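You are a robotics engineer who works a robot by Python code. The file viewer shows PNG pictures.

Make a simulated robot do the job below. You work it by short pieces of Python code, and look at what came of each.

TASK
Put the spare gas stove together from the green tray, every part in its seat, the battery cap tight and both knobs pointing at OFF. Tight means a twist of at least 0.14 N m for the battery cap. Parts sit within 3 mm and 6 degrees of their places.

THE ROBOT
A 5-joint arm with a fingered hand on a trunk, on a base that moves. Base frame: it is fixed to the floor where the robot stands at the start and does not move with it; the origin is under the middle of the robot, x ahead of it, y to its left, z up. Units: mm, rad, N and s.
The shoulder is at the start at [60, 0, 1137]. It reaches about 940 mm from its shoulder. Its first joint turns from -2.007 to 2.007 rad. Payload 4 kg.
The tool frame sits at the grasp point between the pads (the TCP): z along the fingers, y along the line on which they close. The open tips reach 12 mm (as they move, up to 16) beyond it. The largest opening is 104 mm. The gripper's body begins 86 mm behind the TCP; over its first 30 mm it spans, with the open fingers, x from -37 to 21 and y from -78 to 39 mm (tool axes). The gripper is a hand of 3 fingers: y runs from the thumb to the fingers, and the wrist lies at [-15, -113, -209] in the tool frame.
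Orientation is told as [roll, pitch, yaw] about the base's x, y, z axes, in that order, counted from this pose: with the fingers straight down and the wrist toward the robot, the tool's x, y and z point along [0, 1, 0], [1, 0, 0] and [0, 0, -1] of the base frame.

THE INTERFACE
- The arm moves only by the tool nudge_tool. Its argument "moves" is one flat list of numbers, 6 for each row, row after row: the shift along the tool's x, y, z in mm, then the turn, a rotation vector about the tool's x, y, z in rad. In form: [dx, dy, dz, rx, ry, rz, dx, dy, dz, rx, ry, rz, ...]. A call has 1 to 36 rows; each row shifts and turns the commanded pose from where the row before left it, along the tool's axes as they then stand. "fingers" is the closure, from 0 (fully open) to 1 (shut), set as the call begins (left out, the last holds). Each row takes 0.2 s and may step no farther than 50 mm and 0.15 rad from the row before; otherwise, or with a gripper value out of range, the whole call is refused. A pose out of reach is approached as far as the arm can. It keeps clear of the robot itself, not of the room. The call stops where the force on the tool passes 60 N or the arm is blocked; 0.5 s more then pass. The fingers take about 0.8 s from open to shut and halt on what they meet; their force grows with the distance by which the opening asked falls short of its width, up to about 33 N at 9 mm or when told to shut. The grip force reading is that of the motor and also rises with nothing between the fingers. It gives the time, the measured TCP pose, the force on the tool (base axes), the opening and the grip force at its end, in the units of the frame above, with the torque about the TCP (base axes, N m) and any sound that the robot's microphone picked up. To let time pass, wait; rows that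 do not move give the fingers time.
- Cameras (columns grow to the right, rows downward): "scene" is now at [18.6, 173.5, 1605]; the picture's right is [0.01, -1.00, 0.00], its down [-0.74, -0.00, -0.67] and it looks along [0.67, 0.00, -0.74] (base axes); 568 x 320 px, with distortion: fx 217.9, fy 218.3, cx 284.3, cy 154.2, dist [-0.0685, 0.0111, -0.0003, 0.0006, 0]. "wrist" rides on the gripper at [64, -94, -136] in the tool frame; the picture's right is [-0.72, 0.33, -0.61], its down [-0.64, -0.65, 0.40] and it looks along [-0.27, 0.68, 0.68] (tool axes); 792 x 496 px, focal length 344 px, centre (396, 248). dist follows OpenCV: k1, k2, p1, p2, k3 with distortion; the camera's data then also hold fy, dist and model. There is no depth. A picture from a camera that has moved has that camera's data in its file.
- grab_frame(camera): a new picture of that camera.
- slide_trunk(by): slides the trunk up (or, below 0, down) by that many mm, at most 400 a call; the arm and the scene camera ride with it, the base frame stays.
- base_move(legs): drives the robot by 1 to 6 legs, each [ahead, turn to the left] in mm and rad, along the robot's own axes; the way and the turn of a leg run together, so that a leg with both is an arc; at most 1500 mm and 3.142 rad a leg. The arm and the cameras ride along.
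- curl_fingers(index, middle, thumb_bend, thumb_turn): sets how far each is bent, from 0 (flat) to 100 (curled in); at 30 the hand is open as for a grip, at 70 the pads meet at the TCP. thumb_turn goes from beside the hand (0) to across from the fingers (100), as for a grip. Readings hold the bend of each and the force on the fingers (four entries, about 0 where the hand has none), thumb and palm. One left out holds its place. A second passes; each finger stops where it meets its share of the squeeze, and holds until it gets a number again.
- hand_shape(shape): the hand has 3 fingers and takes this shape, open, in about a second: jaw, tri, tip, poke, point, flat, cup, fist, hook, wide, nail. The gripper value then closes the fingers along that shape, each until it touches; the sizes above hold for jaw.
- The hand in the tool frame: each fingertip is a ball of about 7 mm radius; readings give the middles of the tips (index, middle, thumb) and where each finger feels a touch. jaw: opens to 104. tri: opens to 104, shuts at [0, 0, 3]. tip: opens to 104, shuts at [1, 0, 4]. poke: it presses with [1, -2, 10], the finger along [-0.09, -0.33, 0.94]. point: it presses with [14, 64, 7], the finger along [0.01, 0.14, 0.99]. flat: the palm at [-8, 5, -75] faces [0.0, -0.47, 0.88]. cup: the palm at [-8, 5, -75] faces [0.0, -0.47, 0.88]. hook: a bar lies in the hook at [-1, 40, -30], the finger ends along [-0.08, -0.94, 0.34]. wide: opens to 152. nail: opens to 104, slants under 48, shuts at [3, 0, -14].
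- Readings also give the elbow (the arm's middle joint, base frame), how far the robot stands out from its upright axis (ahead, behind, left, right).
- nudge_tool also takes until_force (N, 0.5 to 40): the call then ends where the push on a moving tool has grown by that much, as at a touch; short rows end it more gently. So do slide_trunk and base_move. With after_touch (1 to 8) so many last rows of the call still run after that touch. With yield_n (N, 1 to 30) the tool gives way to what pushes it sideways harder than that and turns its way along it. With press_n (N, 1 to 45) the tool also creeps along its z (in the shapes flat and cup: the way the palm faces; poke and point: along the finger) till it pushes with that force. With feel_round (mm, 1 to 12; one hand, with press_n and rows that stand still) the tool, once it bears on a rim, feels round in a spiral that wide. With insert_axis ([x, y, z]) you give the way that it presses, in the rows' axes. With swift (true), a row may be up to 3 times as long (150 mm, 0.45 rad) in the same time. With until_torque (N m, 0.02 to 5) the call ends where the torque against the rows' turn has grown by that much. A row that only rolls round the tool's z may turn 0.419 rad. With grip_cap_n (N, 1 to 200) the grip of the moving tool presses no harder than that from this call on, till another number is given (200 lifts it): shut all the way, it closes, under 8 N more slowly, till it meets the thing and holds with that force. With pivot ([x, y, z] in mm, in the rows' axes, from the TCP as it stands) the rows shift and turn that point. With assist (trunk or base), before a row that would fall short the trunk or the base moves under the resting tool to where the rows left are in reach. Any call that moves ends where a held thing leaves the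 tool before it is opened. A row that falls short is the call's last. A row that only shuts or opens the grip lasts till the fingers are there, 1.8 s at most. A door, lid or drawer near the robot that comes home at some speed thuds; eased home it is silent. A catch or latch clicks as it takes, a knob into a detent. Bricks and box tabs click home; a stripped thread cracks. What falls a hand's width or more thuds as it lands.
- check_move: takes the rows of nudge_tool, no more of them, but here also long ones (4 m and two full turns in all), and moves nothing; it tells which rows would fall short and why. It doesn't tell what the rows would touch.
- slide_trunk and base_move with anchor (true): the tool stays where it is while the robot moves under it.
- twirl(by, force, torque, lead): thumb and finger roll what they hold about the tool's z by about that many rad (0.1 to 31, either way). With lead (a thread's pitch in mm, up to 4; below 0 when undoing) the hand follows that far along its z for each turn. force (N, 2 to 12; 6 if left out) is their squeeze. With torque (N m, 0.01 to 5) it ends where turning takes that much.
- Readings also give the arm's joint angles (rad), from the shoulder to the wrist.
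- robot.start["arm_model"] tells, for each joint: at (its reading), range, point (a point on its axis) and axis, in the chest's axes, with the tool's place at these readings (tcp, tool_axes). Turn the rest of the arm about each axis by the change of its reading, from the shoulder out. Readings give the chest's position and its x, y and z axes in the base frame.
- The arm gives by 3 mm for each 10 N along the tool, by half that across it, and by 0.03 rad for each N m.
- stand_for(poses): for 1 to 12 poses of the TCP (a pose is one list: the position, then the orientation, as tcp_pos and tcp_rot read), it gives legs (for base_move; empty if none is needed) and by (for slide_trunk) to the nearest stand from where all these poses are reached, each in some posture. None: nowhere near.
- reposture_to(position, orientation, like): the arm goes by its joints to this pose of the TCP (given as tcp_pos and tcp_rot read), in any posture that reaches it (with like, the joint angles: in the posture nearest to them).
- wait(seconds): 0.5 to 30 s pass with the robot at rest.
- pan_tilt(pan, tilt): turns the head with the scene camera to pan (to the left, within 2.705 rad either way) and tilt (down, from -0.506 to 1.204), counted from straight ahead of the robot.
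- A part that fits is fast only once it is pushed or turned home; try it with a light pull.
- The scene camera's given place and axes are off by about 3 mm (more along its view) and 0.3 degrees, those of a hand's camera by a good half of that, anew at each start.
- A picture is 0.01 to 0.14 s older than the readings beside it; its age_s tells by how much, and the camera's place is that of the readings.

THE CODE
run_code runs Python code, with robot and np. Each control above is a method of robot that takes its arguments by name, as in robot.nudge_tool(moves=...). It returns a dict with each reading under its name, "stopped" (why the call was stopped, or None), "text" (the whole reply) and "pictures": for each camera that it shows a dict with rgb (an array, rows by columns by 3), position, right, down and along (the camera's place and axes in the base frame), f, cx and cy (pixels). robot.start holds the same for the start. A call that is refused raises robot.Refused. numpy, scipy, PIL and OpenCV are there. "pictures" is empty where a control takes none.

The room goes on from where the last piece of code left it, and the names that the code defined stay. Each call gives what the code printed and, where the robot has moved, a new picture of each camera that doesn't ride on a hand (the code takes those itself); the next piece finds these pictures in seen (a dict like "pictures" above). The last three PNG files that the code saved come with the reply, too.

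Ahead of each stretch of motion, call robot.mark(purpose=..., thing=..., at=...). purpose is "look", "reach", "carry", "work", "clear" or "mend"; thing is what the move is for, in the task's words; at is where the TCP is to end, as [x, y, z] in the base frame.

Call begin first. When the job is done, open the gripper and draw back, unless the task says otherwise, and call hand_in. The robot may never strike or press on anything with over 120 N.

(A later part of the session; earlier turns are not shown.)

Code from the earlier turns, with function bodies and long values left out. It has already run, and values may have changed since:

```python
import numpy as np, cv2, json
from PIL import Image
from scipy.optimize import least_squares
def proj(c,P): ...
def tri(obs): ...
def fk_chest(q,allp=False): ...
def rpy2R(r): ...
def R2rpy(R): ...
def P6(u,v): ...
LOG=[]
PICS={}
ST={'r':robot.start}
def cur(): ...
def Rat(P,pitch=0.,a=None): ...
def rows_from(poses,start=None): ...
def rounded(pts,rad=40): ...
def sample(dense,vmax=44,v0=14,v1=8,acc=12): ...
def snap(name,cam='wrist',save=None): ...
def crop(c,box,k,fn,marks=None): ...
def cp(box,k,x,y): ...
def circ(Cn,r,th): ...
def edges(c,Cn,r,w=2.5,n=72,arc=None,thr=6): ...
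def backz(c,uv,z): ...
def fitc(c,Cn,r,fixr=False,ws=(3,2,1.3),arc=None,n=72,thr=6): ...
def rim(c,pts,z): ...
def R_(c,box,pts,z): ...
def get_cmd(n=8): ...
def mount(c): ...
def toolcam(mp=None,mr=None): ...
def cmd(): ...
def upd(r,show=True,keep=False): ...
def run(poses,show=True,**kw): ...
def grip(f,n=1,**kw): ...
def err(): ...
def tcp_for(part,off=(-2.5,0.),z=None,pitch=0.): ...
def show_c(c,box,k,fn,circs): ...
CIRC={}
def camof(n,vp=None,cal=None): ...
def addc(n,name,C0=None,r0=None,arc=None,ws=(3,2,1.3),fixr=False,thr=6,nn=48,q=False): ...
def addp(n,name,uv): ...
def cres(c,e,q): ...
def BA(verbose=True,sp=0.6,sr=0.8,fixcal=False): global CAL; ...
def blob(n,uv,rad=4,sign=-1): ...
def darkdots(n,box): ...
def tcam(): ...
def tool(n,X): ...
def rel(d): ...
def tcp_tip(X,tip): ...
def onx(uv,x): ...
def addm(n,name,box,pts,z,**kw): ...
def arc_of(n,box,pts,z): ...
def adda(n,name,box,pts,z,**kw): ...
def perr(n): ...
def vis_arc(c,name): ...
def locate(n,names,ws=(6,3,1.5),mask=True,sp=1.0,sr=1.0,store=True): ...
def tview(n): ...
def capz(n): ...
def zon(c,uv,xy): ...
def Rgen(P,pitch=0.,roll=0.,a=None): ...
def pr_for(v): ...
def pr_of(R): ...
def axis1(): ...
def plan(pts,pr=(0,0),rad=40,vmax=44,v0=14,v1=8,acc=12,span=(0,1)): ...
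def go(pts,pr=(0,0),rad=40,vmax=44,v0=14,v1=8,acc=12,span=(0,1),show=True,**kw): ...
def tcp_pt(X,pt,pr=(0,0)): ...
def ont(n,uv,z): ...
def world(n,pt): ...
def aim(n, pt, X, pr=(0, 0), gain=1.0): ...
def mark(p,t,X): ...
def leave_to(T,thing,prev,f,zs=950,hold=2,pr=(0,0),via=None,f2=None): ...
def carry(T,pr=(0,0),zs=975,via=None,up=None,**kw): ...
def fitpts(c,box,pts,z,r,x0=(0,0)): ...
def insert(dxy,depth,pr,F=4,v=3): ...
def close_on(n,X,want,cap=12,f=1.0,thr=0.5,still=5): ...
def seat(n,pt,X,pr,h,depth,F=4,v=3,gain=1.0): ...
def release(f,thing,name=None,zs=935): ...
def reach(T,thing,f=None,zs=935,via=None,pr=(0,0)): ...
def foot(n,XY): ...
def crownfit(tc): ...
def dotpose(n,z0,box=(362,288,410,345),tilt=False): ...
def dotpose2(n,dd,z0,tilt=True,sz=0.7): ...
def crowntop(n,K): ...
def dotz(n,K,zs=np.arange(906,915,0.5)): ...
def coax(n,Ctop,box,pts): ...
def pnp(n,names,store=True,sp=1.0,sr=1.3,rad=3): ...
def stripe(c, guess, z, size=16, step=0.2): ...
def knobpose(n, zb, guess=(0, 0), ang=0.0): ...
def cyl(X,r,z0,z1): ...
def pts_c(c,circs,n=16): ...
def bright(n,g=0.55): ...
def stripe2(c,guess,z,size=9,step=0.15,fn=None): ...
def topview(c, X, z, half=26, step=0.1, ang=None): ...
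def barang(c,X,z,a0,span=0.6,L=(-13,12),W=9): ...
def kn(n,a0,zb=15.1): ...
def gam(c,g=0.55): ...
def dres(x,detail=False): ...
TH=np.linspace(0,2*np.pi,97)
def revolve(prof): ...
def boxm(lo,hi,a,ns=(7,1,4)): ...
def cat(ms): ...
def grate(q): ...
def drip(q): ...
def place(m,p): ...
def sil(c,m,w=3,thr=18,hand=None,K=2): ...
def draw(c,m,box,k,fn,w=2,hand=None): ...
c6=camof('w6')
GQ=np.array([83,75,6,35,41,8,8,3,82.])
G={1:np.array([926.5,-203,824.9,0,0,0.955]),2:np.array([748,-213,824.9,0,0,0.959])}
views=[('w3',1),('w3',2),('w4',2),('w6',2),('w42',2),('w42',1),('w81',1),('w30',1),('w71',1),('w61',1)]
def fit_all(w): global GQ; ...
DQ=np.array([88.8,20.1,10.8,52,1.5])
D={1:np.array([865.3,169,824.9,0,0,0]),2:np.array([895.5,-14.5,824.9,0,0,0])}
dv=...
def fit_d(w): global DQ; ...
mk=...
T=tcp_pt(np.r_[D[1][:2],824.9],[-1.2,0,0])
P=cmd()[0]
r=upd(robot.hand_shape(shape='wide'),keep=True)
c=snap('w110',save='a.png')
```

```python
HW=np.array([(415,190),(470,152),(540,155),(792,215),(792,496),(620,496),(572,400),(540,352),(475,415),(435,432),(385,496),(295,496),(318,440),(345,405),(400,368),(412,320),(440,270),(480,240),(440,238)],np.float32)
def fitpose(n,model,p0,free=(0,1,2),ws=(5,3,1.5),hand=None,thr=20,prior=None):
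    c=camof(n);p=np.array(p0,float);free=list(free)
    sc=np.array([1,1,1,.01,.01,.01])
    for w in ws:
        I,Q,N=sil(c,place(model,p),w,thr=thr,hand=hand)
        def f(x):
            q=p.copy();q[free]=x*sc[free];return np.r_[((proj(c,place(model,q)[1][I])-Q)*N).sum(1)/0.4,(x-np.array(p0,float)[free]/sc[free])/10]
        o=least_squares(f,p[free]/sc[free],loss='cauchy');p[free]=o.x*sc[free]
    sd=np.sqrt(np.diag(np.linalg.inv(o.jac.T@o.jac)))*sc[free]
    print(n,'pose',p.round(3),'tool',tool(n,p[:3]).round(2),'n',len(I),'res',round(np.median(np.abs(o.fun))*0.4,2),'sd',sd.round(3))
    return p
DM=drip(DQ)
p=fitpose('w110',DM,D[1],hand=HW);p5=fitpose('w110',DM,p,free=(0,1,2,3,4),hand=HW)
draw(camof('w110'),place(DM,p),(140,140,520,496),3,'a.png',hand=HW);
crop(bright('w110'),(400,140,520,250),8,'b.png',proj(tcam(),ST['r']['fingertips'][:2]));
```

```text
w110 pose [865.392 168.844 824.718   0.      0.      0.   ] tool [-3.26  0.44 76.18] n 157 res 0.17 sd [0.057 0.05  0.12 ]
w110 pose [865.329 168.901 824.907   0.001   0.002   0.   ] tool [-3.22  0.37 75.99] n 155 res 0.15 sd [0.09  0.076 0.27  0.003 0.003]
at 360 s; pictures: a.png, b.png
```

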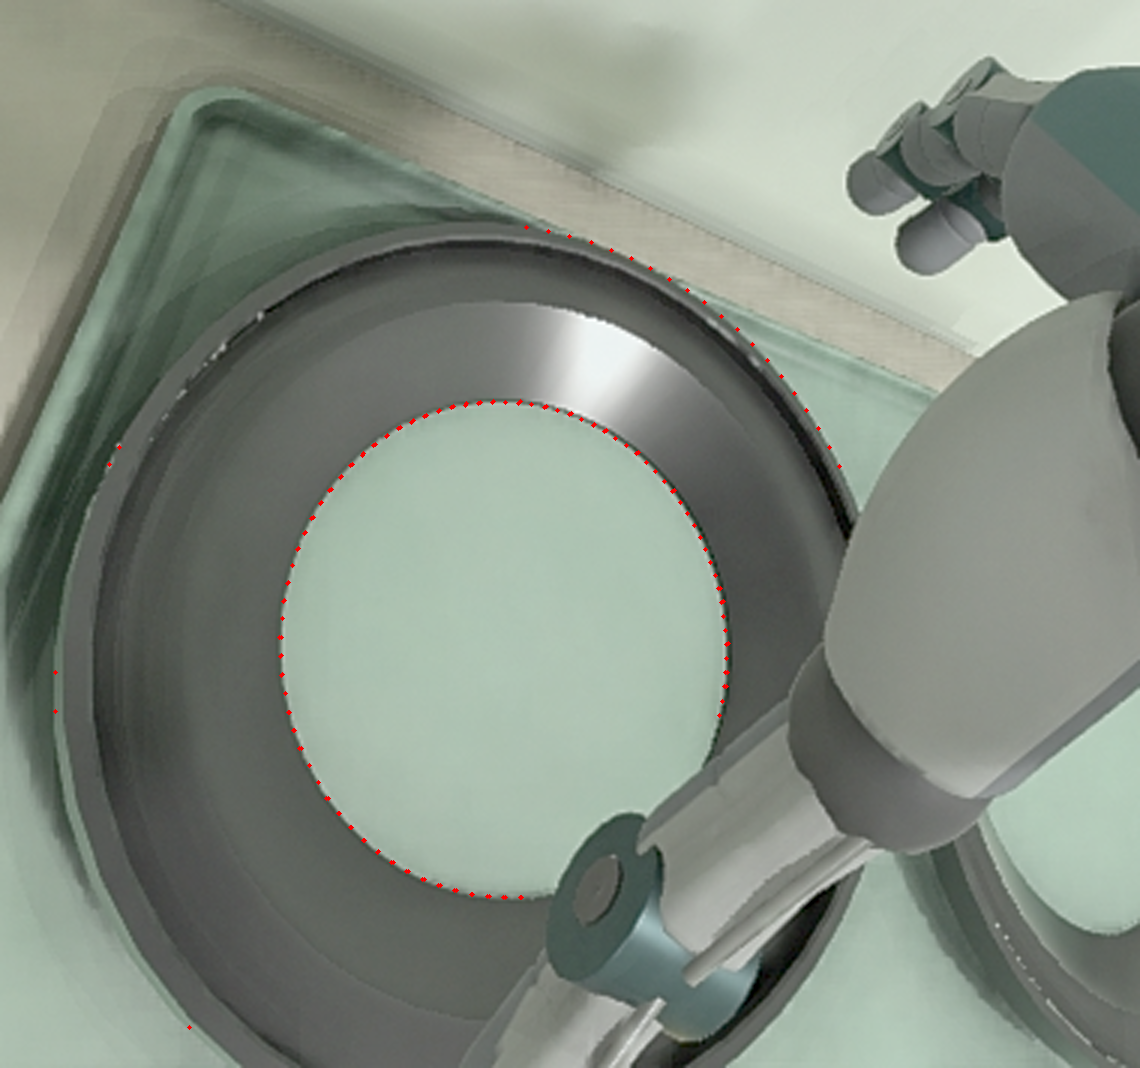

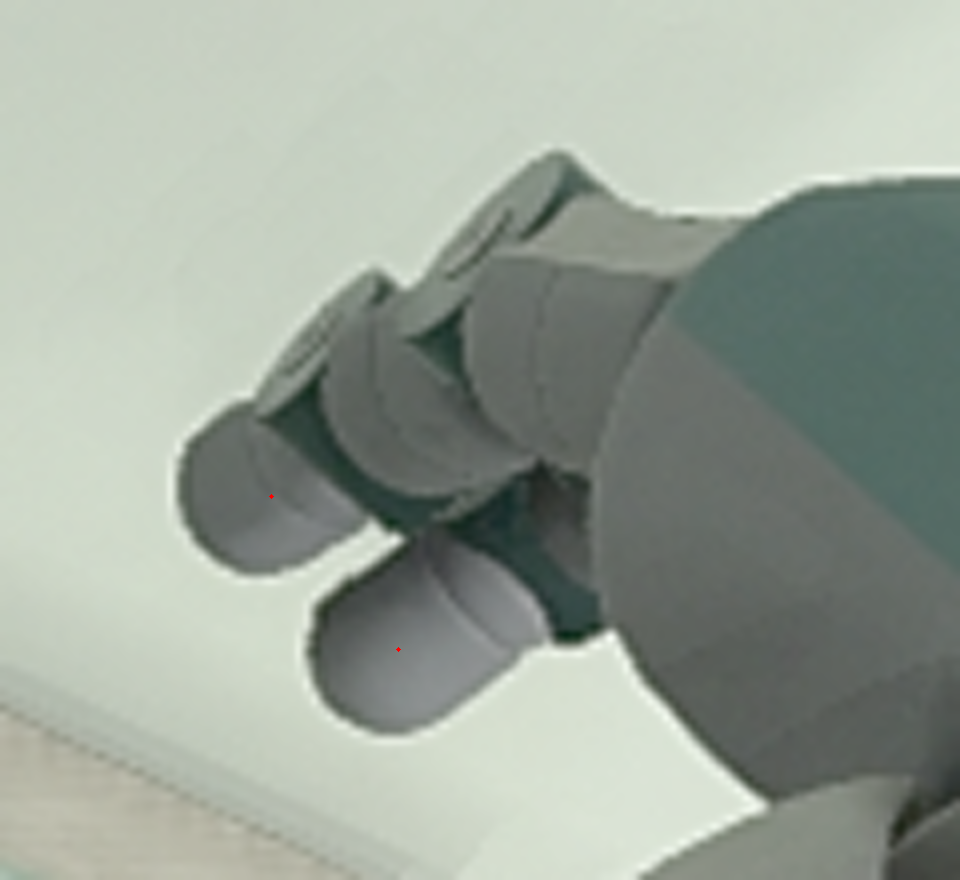

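```python
D1=p.copy()
T=aim('w110',[-1.2,-1.0,0],np.r_[D1[:2],852],gain=0.7);print(T)
r=go([T],vmax=16,v0=8,v1=5,fingers=0.11);print(r['fingertips'],r['bend'])
c=snap('w111',save='b.png')
p=fitpose('w111',DM,D1,hand=HW)
draw(camof('w111'),place(DM,p),(140,100,560,496),2,'a.png',hand=HW);
```

```text
[866.688 168.977 851.369]
t 362.0 pos [865.5, 169.9, 852.2] rot [-0.001, 0.001, -0.238] F [-0.1, -0.3, -0.4] T [0.0, 0.0, 0.0] gap 135.4 gf 0.0 ff [0.0, 0.1, 0.1, 0.0, 0.0, 0.1] stop None
  extra {"joints allow a turn about the tool's z of": [0.0, 0.0]}
[[6.3, 72.7, -6.7], [-10.6, 73.7, -6.4], [-0.5, -74.7, -6.5]] [22.0, 22.0, 0.0, 100.0]
w111 pose [863.574 169.381 825.6     0.      0.      0.   ] tool [-0.93 -1.72 26.6 ] n 87 res 0.13 sd [0.062 0.064 0.086]
at 362 s; pictures: scene, b.png, a.png
```

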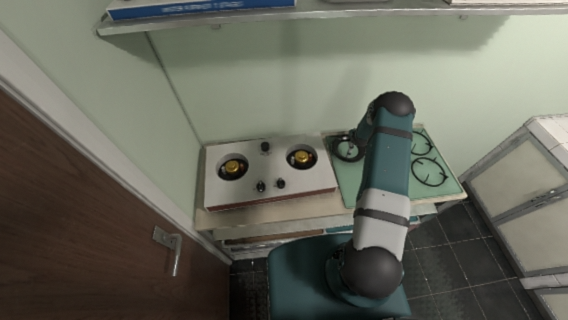

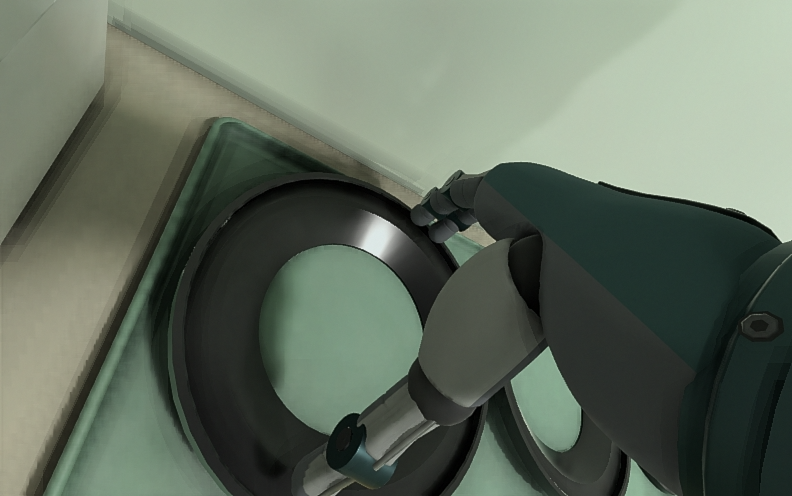

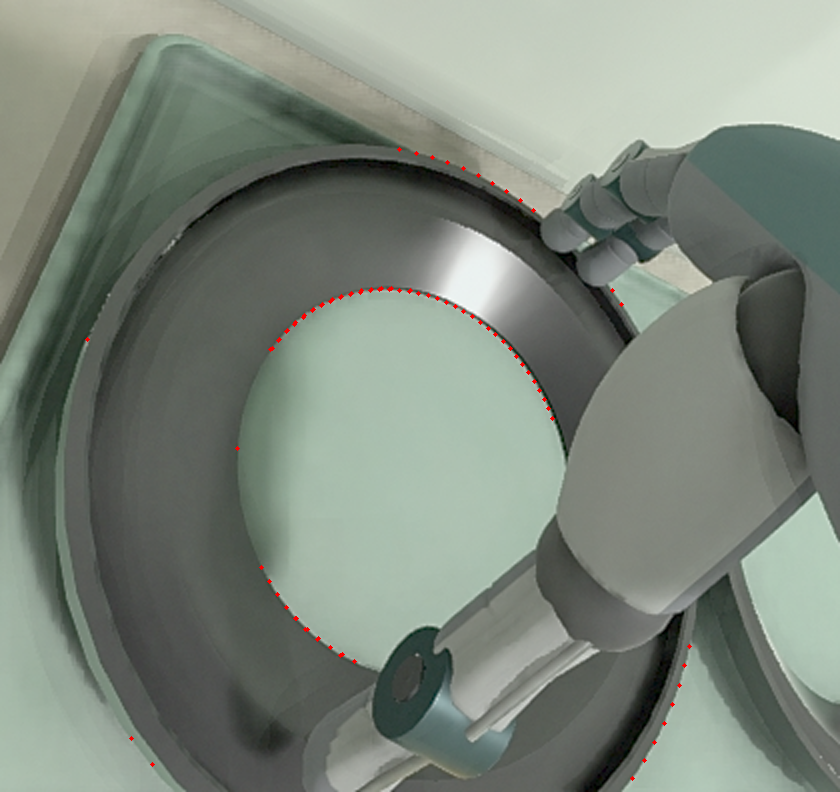

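```python
P,R=cmd();Pn=P+R@np.array([0.2,-0.9,0])
r=go([Pn+[0,0,-2],Pn+[0,0,-11.3]],rad=1,vmax=4,v0=3,v1=2,acc=1,until_force=3);print(r['fingertips'])
c=snap('w112');p=fitpose('w112',DM,D1,hand=HW)
crop(bright('w112'),(380,150,520,270),7,'a.png');
```

```text
t 363.0 pos [866.4, 170.4, 841.1] rot [-0.002, -0.003, -0.241] F [-0.7, 0.7, 1.9] T [-0.06, -0.17, 0.01] gap 136.1 gf 0.0 ff [0.0, 2.1, 0.0, 0.1, 0.0, 0.1] stop None
  extra {'touch': [None, [-8.9, 77.9, 1.3], None], "joints allow a turn about the tool's z of": [0.0, 0.0]}
[[6.0, 73.7, -7.2], [-11.1, 75.1, -5.3], [-0.5, -74.7, -6.5]]
w112 pose [864.689 169.863 824.924   0.      0.      0.   ] tool [-0.9  -1.58 16.17] n 68 res 0.19 sd [0.071 0.11  0.091]
at 363 s; pictures: scene, a.png
```

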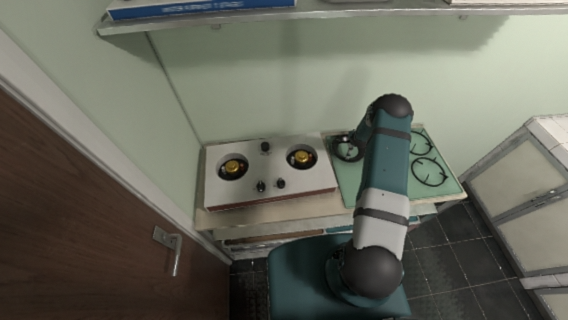

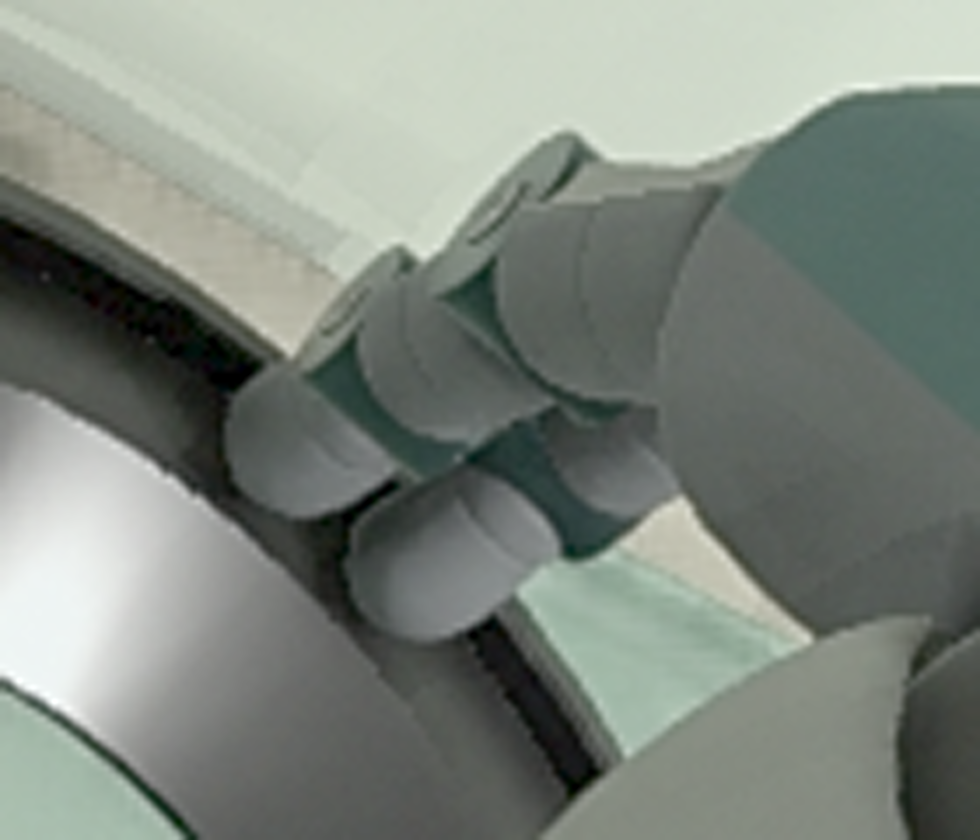

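```python
P,R=cmd()
r=run([(P+[0,0,-2],R),(P+[0,0,-3.6],R),(P+[0,0,-3.6],R),(P+[0,0,-3.6],R)],fingers=0.03,grip_cap_n=200);print(r['fingertips'],r['bend'])
c=snap('w113',save='b.png');p=fitpose('w113',DM,D1,free=(0,1,2,3,4),hand=HW)
crop(bright('w113'),(380,150,520,270),7,'a.png');
```

```text
t 364.3 pos [864.8, 169.8, 837.4] rot [-0.002, 0.003, -0.238] F [-2.0, 1.1, 5.6] T [0.09, 0.23, -0.02] gap 150.2 gf 10.9 ff [0.0, 0.9, 0.1, 0.1, 4.1, 0.0] stop None
  extra {'mean force': [-0.94, 0.99, 3.84], 'touch': [None, [-14.2, 87.2, -7.6], [0.1, -81.1, -8.2]], "joints allow a turn about the tool's z of": [0.0, 0.0]}
[[5.8, 77.5, -11.4], [-10.7, 81.8, -12.2], [0.2, -82.1, -13.9]] [18.0, 17.0, 0.0, 100.0]
w113 pose [868.543 167.619 824.495   0.001  -0.001   0.   ] tool [-1.21  4.19 12.89] n 70 res 0.12 sd [0.098 0.115 0.124 0.004 0.002]
at 364 s; pictures: scene, b.png, a.png
```

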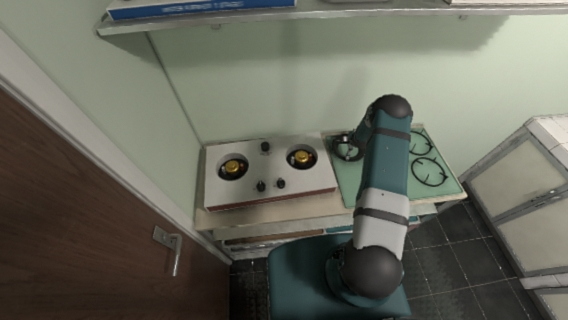

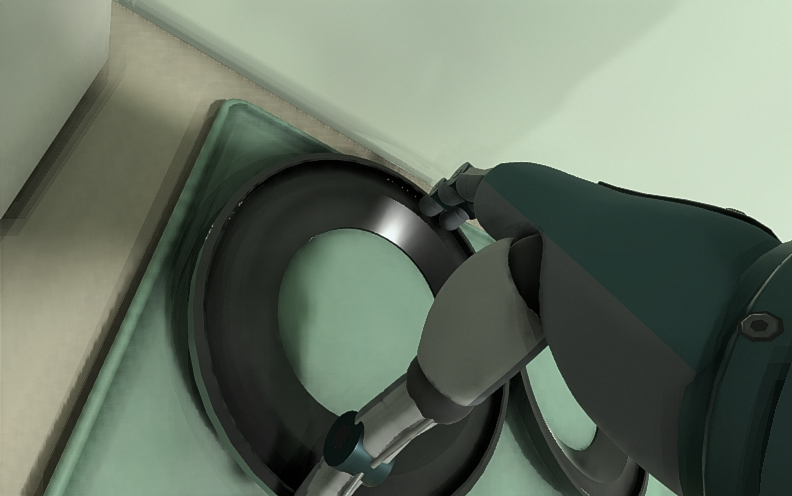

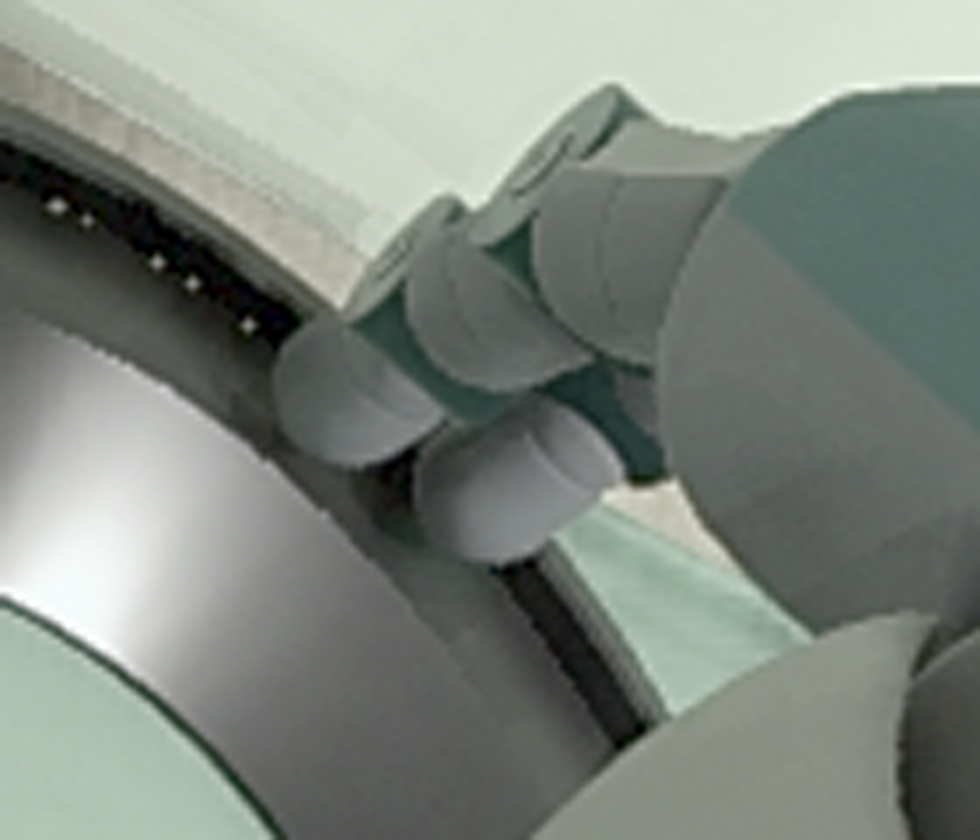

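```python
P,R=cmd();Pn=P+R@np.array([0.,4.6,0])
mark('mend','drip tray',Pn+[0,0,-1])
go([P+[0,0,6],Pn+[0,0,12]],rad=3,vmax=6,v0=5,v1=4)
r=grip(0.11)
c=snap('w114');p=fitpose('w114',DM,np.r_[868.5,167.6,824.9,0,0,0],hand=HW);D1=p.copy()
```

```text
t 365.3 pos [865.5, 169.1, 842.6] rot [-0.002, 0.004, -0.238] F [0.5, 0.8, -0.5] T [-0.01, 0.02, 0.01] gap 148.8 gf 0.0 ff [0.0, 0.0, 0.0, 0.0, 0.1, 0.0] stop stopped in row 3: the held thing left the tool; the commanded pose is now the measured one
  extra {"joints allow a turn about the tool's z of": [0.0, 0.0], 'stopped in row 3': 'the held thing left the tool; the commanded pose is now the measured one'}
t 366.8 pos [865.3, 169.1, 842.8] rot [-0.002, 0.004, -0.238] F [-0.3, -0.6, -0.6] T [-0.01, -0.02, 0.01] gap 136.3 gf 0.0 ff [0.0, 0.0, 0.0, 0.0, 0.1, 0.1] stop None
  extra {'mean force': [0.13, -0.15, 0.56], "joints allow a turn about the tool's z of": [0.0, 0.0]}
  tips [[6.8, 74.2, -7.1], [-10.9, 74.5, -6.3], [0.3, -75.5, -7.9]]
w114 pose [867.458 167.02  825.081   0.      0.      0.   ] tool [-1.48  2.66 17.71] n 79 res 0.14 sd [0.063 0.069 0.081]
at 367 s; pictures: scene
```

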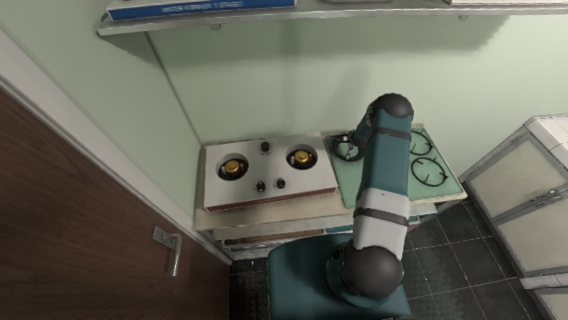

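```python
P,R=cmd();Pn=P+R@np.array([-0.2,3.1,0])
r=go([Pn,Pn+[0,0,-1],Pn+[0,0,-9.5]],rad=0.5,vmax=2,v0=2,v1=1.5,acc=1,until_force=16);print(r['fingertips'])
c=snap('w115');p=fitpose('w115',DM,D1,free=(0,1,2,3,4),hand=HW)
crop(bright('w115'),(380,150,520,270),7,'a.png');
```

```text
t 368.6 pos [870.4, 168.1, 838.8] rot [-0.003, -0.015, -0.237] F [-2.1, 1.6, 12.7] T [-0.2, -0.46, 0.09] gap 135.5 gf 0.1 ff [0.0, 9.9, 0.1, 0.0, 3.8, 0.0] stop None
  extra {'touch': [None, [-10.2, 79.6, -1.6], [0.0, -75.8, -1.8]], "joints allow a turn about the tool's z of": [0.0, 0.0]}
[[6.8, 74.2, -7.1], [-11.0, 74.7, -6.4], [0.3, -75.5, -7.9]]
w115 pose [868.421 167.053 824.16    0.002  -0.004   0.   ] tool [-1.44 -1.9  14.62] n 72 res 0.11 sd [0.096 0.091 0.14  0.003 0.002]
at 369 s; pictures: scene, a.png
```

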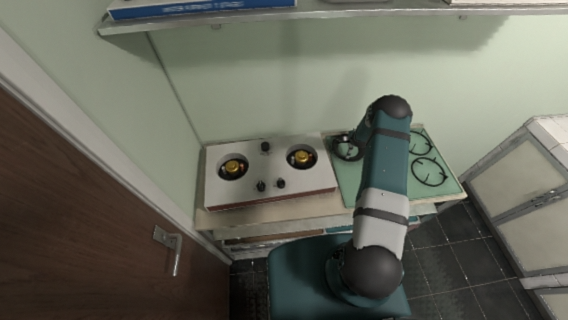

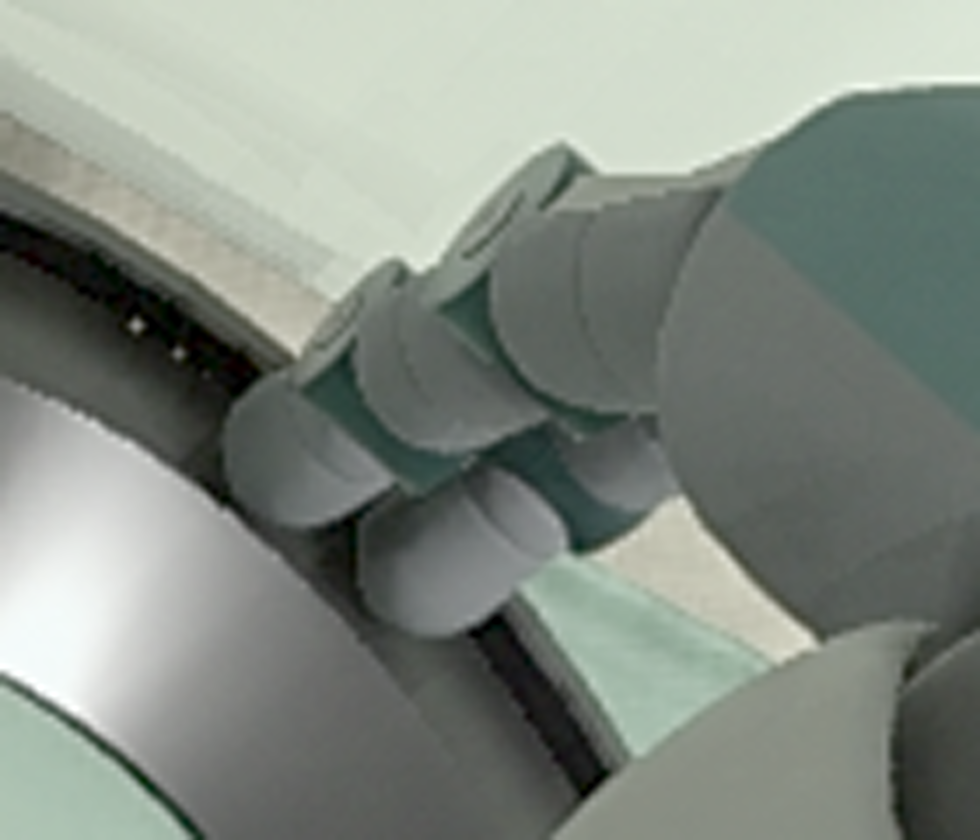

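```python
P,R=cmd();print(P)
r=run([(P+[0,0,-0.7],R)],fingers=0.086);print(r['fingertips'])
r=run([(P+[0,0,-1.4],R)],fingers=0.062);print(r['fingertips'])
c=snap('w116');p=fitpose('w116',DM,D1,free=(0,1,2,3,4),hand=HW)
crop(bright('w116'),(380,150,520,270),7,'a.png');
```

```text
[869.311 168.733 833.164]
t 370.4 pos [869.6, 168.2, 836.5] rot [-0.001, -0.011, -0.24] F [-0.4, 0.5, 11.9] T [-0.12, -0.05, -0.01] gap 142.0 gf 8.6 ff [0.0, 8.6, 0.0, 0.1, 9.4, 0.1] stop None
  extra {'touch': [None, [-11.7, 81.2, -5.6], [0.8, -78.9, -3.6]], "joints allow a turn about the tool's z of": [0.0, 0.0]}
[[5.2, 76.5, -8.9], [-9.5, 76.3, -9.0], [-0.5, -76.5, -9.5]]
t 373.4 pos [869.5, 168.5, 836.2] rot [-0.002, -0.018, -0.241] F [-0.3, -0.3, 10.9] T [-0.09, -0.05, 0.03] gap 146.3 gf 14.8 ff [0.1, 9.1, 0.0, 0.0, 8.4, 0.0] stop None
  extra {'touch': [None, [-10.7, 80.8, -4.3], [-2.0, -85.2, -9.4]], "joints allow a turn about the tool's z of": [0.0, 0.0]}
[[6.5, 77.3, -10.5], [-11.1, 75.3, -8.6], [-1.4, -79.2, -11.0]]
w116 pose [868.245 168.11  823.97    0.001  -0.002   0.   ] tool [-0.65 -1.35 12.21] n 70 res 0.13 sd [0.096 0.089 0.126 0.003 0.002]
at 373 s; pictures: scene, a.png
```

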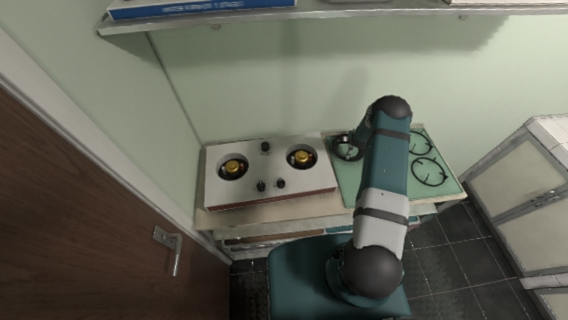

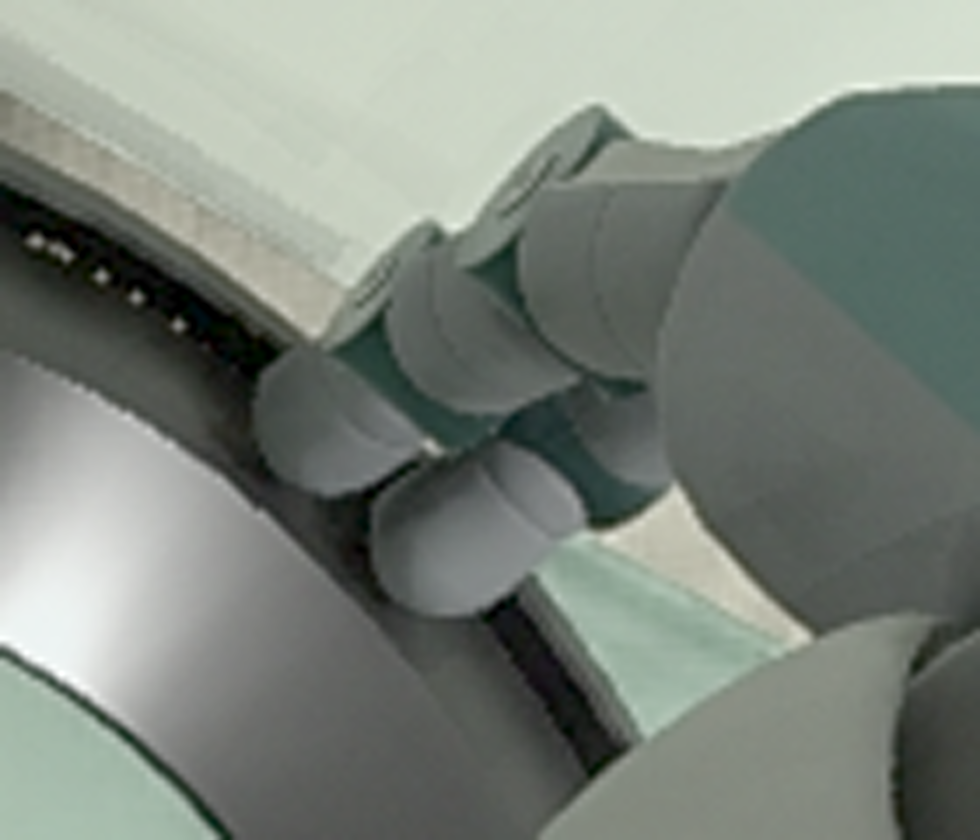

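```python
P,R=cmd();mark('carry','drip tray',np.r_[CIRC['wellL'][:2],896])
r=run([(P+[0,0,z],R) for z in(2,4,7,10,10,10)]);print(r['fingertips'])
c=snap('w117');p=fitpose('w117',DM,D1+[0,0,4,0,0,0],free=(0,1,2,3,4),hand=HW,ws=(8,5,3,1.5))
draw(camof('w117'),place(DM,p),(140,100,560,496),2,'a.png',hand=HW);
```

```text
t 374.9 pos [869.5, 169.2, 840.5] rot [-0.001, 0.0, -0.241] F [0.4, 0.0, 0.5] T [-0.01, 0.01, 0.03] gap 142.7 gf 0.1 ff [0.1, 0.1, 0.1, 0.0, 0.2, 0.1] stop stopped in row 6: the held thing left the tool; the commanded pose is now the measured one
  extra {'mean force': [-0.89, 0.28, -0.34], "joints allow a turn about the tool's z of": [0.0, 0.0], 'stopped in row 6': 'the held thing left the tool; the commanded pose is now the measured one'}
[[6.5, 77.3, -10.5], [-11.3, 78.1, -9.4], [0.0, -79.0, -10.0]]
w117 pose [869.876 166.608 824.339   0.015   0.01    0.   ] tool [-2.41  0.98 16.16] n 68 res 0.21 sd [0.122 0.097 0.141 0.003 0.002]
at 375 s; pictures: scene, a.png
```

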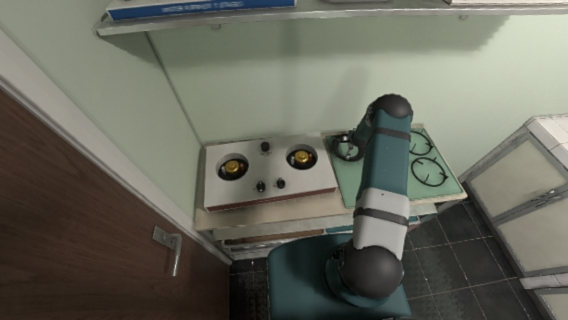

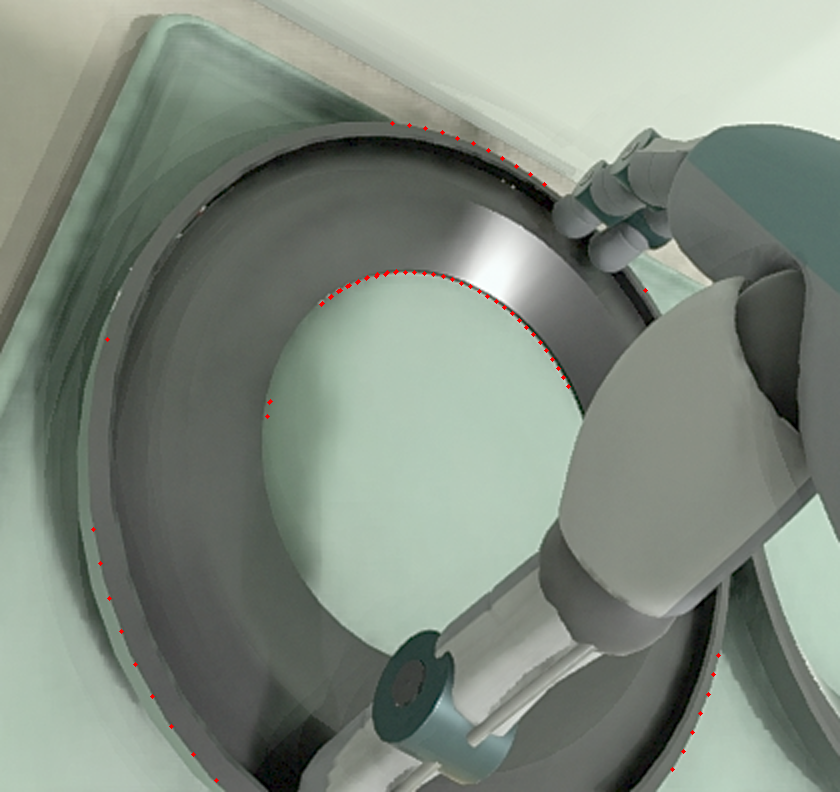

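```python
for n,c_ in PICS.items():
    if n.startswith('w') and c_['rd'] is not None and 44<=int(n[1:])<=86:
        r_=c_['rd'];print(n,r_['time'],r_['tcp_pos'],r_['finger_gap'],r_['finger forces'],r_['contact_force'],r_.get('mean force'))
```

```text
w44 178.5 [769.1, 371.5, 914.5] 3.1 [5.1, 3.4, 0.0, 0.1, 6.5, 0.0] [-0.5, -0.3, 0.2] None
w45 179.2 [768.9, 373.6, 910.0] 3.5 [5.1, 3.4, 0.1, 0.1, 6.4, 0.1] [-0.3, 0.5, -0.7] None
w46 181.7 [770.6, 373.1, 890.4] 4.4 [6.1, 3.7, 0.0, 0.0, 8.4, 0.0] [-1.5, -0.2, 0.7] None
w47 187.7 [588.9, 189.5, 853.6] 36.8 [0.0, 0.1, 0.1, 0.0, 0.0, 0.0] [0.8, 0.3, -0.2] None
w48 189.2 [588.8, 189.4, 853.9] 15.5 [4.5, 3.2, 0.0, 0.0, 6.9, 0.1] [0.4, -1.0, -0.6] [0.04, -0.17, 0.11]
w49 193.2 [693.5, 726.6, 903.7] 15.7 [2.8, 4.3, 0.0, 0.0, 6.3, 0.0] [0.1, -0.1, 0.6] None
w50 195.8 [691.4, 725.6, 877.0] 13.1 [4.0, 5.1, 0.0, 0.0, 9.2, 0.0] [-0.8, -1.1, 2.5] None
w51 196.8 [691.7, 726.0, 874.9] 13.3 [5.2, 5.7, 0.0, 0.0, 10.5, 0.0] [-1.8, 0.6, 8.2] None
w52 203.0 [595.1, 141.9, 852.2] 35.2 [0.0, 0.1, 0.0, 0.0, 0.1, 0.0] [-0.6, -0.2, 0.1] None
w53 204.6 [596.2, 141.4, 851.2] 12.8 [5.0, 3.6, 0.0, 0.0, 7.7, 0.0] [0.5, -0.4, 0.0] [0.1, -0.13, 0.46]
w54 207.6 [761.3, 415.4, 903.6] 11.5 [4.5, 4.7, 0.0, 0.0, 7.1, 0.0] [0.5, -0.1, 0.7] None
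w55 210.9 [761.4, 415.2, 875.6] 13.2 [7.9, 7.1, 0.0, 0.0, 10.6, 0.1] [0.4, 0.1, 1.0] None
w56 214.7 [718.6, 202.6, 859.6] 62.5 [0.1, 0.1, 0.0, 0.1, 0.1, 0.1] [0.6, -0.2, 0.1] None
w57 216.3 [718.5, 198.7, 856.9] 40.9 [13.1, 7.3, 0.0, 0.0, 19.7, 0.1] [0.3, 0.7, 0.2] [-0.13, 0.55, 0.19]
w58 220.5 [695.9, 724.9, 919.0] 39.9 [12.5, 7.2, 0.0, 0.0, 19.3, 0.1] [0.3, 0.2, -2.0] None
w59 223.4 [692.7, 727.1, 883.1] 38.9 [12.3, 7.5, 0.0, 0.0, 18.7, 0.0] [0.7, -1.4, 1.0] None
w60 225.4 [692.6, 727.5, 883.2] 64.9 [0.0, 0.0, 0.0, 0.1, 0.0, 0.0] [-0.1, -1.0, -1.0] [0.41, -0.49, -0.06]
w61 230.2 [734.5, 4.9, 858.7] 64.7 [0.0, 0.0, 0.0, 0.0, 0.0, 0.0] [0.5, 1.0, -0.5] None
w62 231.8 [734.5, 3.8, 857.5] 41.4 [10.2, 6.8, 0.0, 0.0, 17.6, 0.0] [-1.2, 0.3, -0.1] [0.2, -0.4, 0.39]
w63 235.5 [764.0, 414.1, 918.3] 39.9 [10.7, 7.6, 0.0, 0.0, 17.8, 0.0] [-0.4, 0.6, -2.9] None
w64 238.4 [763.4, 413.6, 883.3] 39.6 [11.2, 8.6, 0.1, 0.0, 18.5, 0.0] [-0.5, 0.4, -0.5] None
w65 239.5 [763.2, 415.0, 883.1] 63.1 [0.0, 0.0, 0.0, 0.0, 0.0, 0.0] [0.5, 0.4, -0.7] [0.09, 0.02, 0.2]
w66 242.4 [732.9, 126.1, 838.1] 73.4 [0.0, 0.0, 0.0, 0.1, 0.1, 0.1] [0.8, 0.7, -0.4] None
w67 244.4 [733.5, 126.3, 839.2] 50.4 [10.3, 6.9, 0.0, 0.0, 17.1, 0.1] [0.6, -0.5, -0.1] [-0.05, -0.18, -0.04]
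w68 248.8 [693.8, 726.6, 910.1] 49.2 [11.4, 6.7, 0.0, 0.0, 17.5, 0.1] [-1.1, -0.2, -2.1] None
w69 251.1 [694.6, 729.1, 896.2] 49.5 [11.7, 7.1, 0.0, 0.1, 18.1, 0.1] [1.0, -0.4, 1.5] None
w70 252.3 [694.5, 729.1, 895.7] 73.9 [0.0, 0.0, 0.1, 0.0, 0.0, 0.0] [-0.5, 0.5, -0.4] [0.32, 0.06, 0.87]
w71 257.3 [761.9, -69.5, 841.6] 74.1 [0.0, 0.0, 0.0, 0.0, 0.0, 0.0] [-0.2, 0.7, 0.1] None
w72 259.0 [761.7, -66.5, 840.0] 51.1 [9.8, 6.7, 0.0, 0.0, 16.6, 0.1] [0.2, -1.1, 0.5] [-0.03, 0.08, -0.12]
w73 262.9 [762.5, 417.2, 910.8] 50.1 [10.0, 6.9, 0.1, 0.1, 16.6, 0.0] [0.4, -0.1, -1.3] None
w74 265.2 [764.9, 416.1, 897.5] 50.1 [10.2, 6.9, 0.1, 0.0, 17.9, 0.0] [-1.0, 0.5, 1.7] None
w75 266.5 [764.2, 414.2, 896.1] 75.5 [0.0, 0.0, 0.0, 0.0, 0.0, 0.0] [0.3, 0.1, -0.3] [-0.02, 0.22, 0.66]
w76 269.6 [671.5, 52.1, 844.0] 47.7 [0.0, 0.0, 0.1, 0.0, 0.1, 0.0] [0.1, -0.1, 0.6] None
w77 271.3 [669.8, 50.0, 844.9] 26.3 [4.5, 3.9, 0.0, 0.0, 8.0, 0.0] [-0.3, 0.0, 0.5] [-0.17, 0.16, 0.24]
w78 276.0 [693.0, 729.0, 928.4] 24.3 [5.1, 4.4, 0.0, 0.0, 8.1, 0.0] [0.5, -0.1, -1.0] None
w79 278.4 [693.4, 728.0, 911.3] 24.7 [5.0, 4.6, 0.0, 0.1, 9.3, 0.0] [-0.3, -0.1, 0.5] None
w80 279.8 [693.4, 728.1, 911.2] 47.8 [0.0, 0.0, 0.0, 0.1, 0.0, 0.1] [-0.3, 0.0, 0.4] [0.05, -0.25, 0.45]
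w81 285.4 [679.1, -19.7, 898.7] 92.6 [0.0, 0.0, 0.0, 0.1, 0.0, 0.0] [0.2, -0.1, 0.0] None
w82 289.0 [679.1, -18.0, 845.3] 43.3 [0.0, 0.0, 0.0, 0.0, 0.0, 0.0] [0.0, 0.3, 0.0] None
w83 290.7 [677.8, -19.9, 844.8] 29.9 [9.9, 0.1, 0.0, 0.0, 9.9, 0.0] [-0.5, -0.9, 0.1] [0.06, 0.12, 0.3]
w84 294.3 [763.0, 412.6, 927.7] 27.0 [9.8, 0.1, 0.0, 0.0, 9.8, 0.0] [-0.3, -0.1, -0.4] None
w85 296.8 [763.5, 411.8, 911.6] 26.6 [10.8, 0.0, 0.0, 0.1, 10.9, 0.0] [0.3, -1.1, 1.3] None
w86 298.2 [763.5, 411.8, 911.4] 50.5 [0.0, 0.0, 0.1, 0.0, 0.0, 0.1] [0.6, -0.5, -0.5] [0.1, -0.13, 0.19]
at 375 s; pictures: none, as the robot has not moved
```

```python
ims=[crop(bright(n),(290,220,450,420),3,None) for n in('w57','w58','w59')]
ims2=[crop(bright(n),(290,220,450,420),3,None) for n in('w67','w68','w69')]
Image.fromarray(np.vstack([np.hstack(ims),np.hstack(ims2)])).save('a.png')
```

```text
at 375 s; pictures: a.png
```

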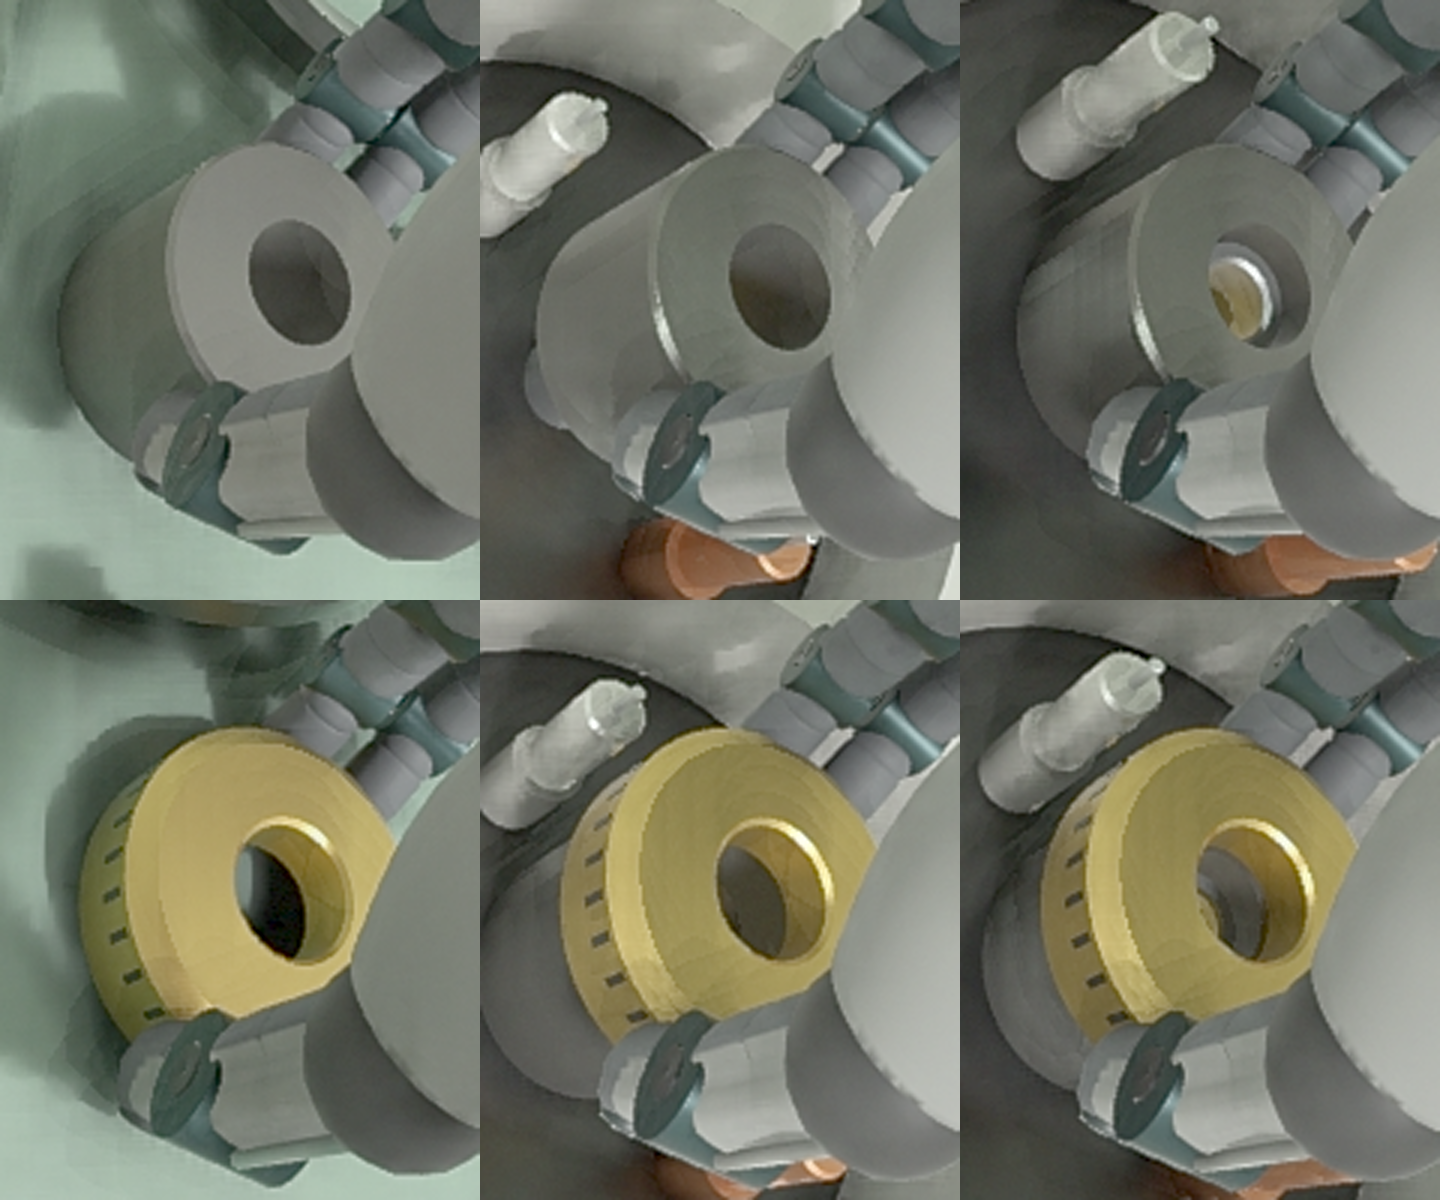

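```python
ims=[crop(bright(n,0.45),(405,190,475,250),8,None) for n in('w114','w115','w116','w117')]
Image.fromarray(np.vstack([np.hstack(ims[:2]),np.hstack(ims[2:])])).save('a.png')
tc=tcam()
for y,z in((74,-6),(76,-8),(78,-10),(74,-10),(78,-6)):
    print(y,z,[((proj(tc,[[x,y,z]])[0]-[405,190]+.5)*8-.5).round(0) for x in(6,-11)])
print([l['text'] for l in LOG[-2:]])
```

```text
74 -6 [array([136., 197.]), array([282., 337.])]
76 -8 [array([159., 171.]), array([305., 311.])]
78 -10 [array([183., 144.]), array([328., 285.])]
74 -10 [array([169., 173.]), array([317., 316.])]
78 -6 [array([149., 168.]), array([293., 307.])]
["time: 373.4\ntcp_pos: [869.5, 168.5, 836.2]\ntcp_rot: [-0.002, -0.018, -0.241]\ncontact_force: [-0.3, -0.3, 10.9]\nwrist_torque: [-0.09, -0.05, 0.03]\nfinger_gap: 146.3\ngrasp_force: 14.8\nshape: wide\nbend: [19.0, 21.0, 1.0, 100.0]\nfinger forces: [0.1, 9.1, 0.0, 0.0, 8.4, 0.0]\nfingertips: [[6.5, 77.3, -10.5], [-11.1, 75.3, -8.6], [-1.4, -79.2, -11.0]]\ntouch: [-, [-10.7, 80.8, -4.3], [-2.0, -85.2, -9.4]]\njoint angles: [0.384, 1.22, 0.0, 1.487, 0.0, -0.227, -0.002]\nelbow: [577.1, 227.5, 1348.0]\njoints allow a turn about the tool's z of: [0.0, 0.0]\ntrunk travel left (down, up): [-780.0, 210.0]\nrobot x, y, heading: [193.7, 299.5, 0.143]\nstands out: [734.0, 286.0, 326.0, 326.0]\nchest position: [193.3, 295.9, 1267.2]\nchest axes: [[0.99, 0.1414, 0.001], [-0.1414, 0.99, -0.0004], [-0.001, 0.0003, 1.0]]\nhead pan, tilt: [-0.099, 0.949]", "time: 374.9\ntcp_pos: [869.5, 169.2, 840.5]\ntcp_rot: [-0.001, 0.0, -0.241]\ncontact_force: [0.4, 0.0, 0.5]\nmean force: [-0.89, 0.28, -0.34]\nwrist_torque: [-0.01, 0.01, 0.03]\nfinger_gap: 142.7\ngrasp_force: 0.1\nshape: wide\nbend: [19.0, 19.0, 0.0, 100.0]\nfinger forces: [0.1, 0.1, 0.1, 0.0, 0.2, 0.1]\nfingertips: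 [[6.5, 77.3, -10.5], [-11.3, 78.1, -9.4], [0.0, -79.0, -10.0]]\njoint angles: [0.382, 1.204, 0.0, 1.494, 0.0, -0.202, 0.0]\nelbow: [577.4, 225.5, 1355.5]\njoints allow a turn about the tool's z of: [0.0, 0.0]\ntrunk travel left (down, up): [-780.0, 210.0]\nrobot x, y, heading: [193.8, 299.5, 0.143]\nstands out: [735.0, 286.0, 326.0, 326.0]\nchest position: [194.6, 296.0, 1266.8]\nchest axes: [[0.9899, 0.1415, 0.0], [-0.1415, 0.9899, 0.0], [0.0, 0.0, 1.0]]\nhead pan, tilt: [-0.099, 0.949]\nstopped in row 6: the held thing left the tool; the commanded pose is now the measured one"]
at 375 s; pictures: a.png
```

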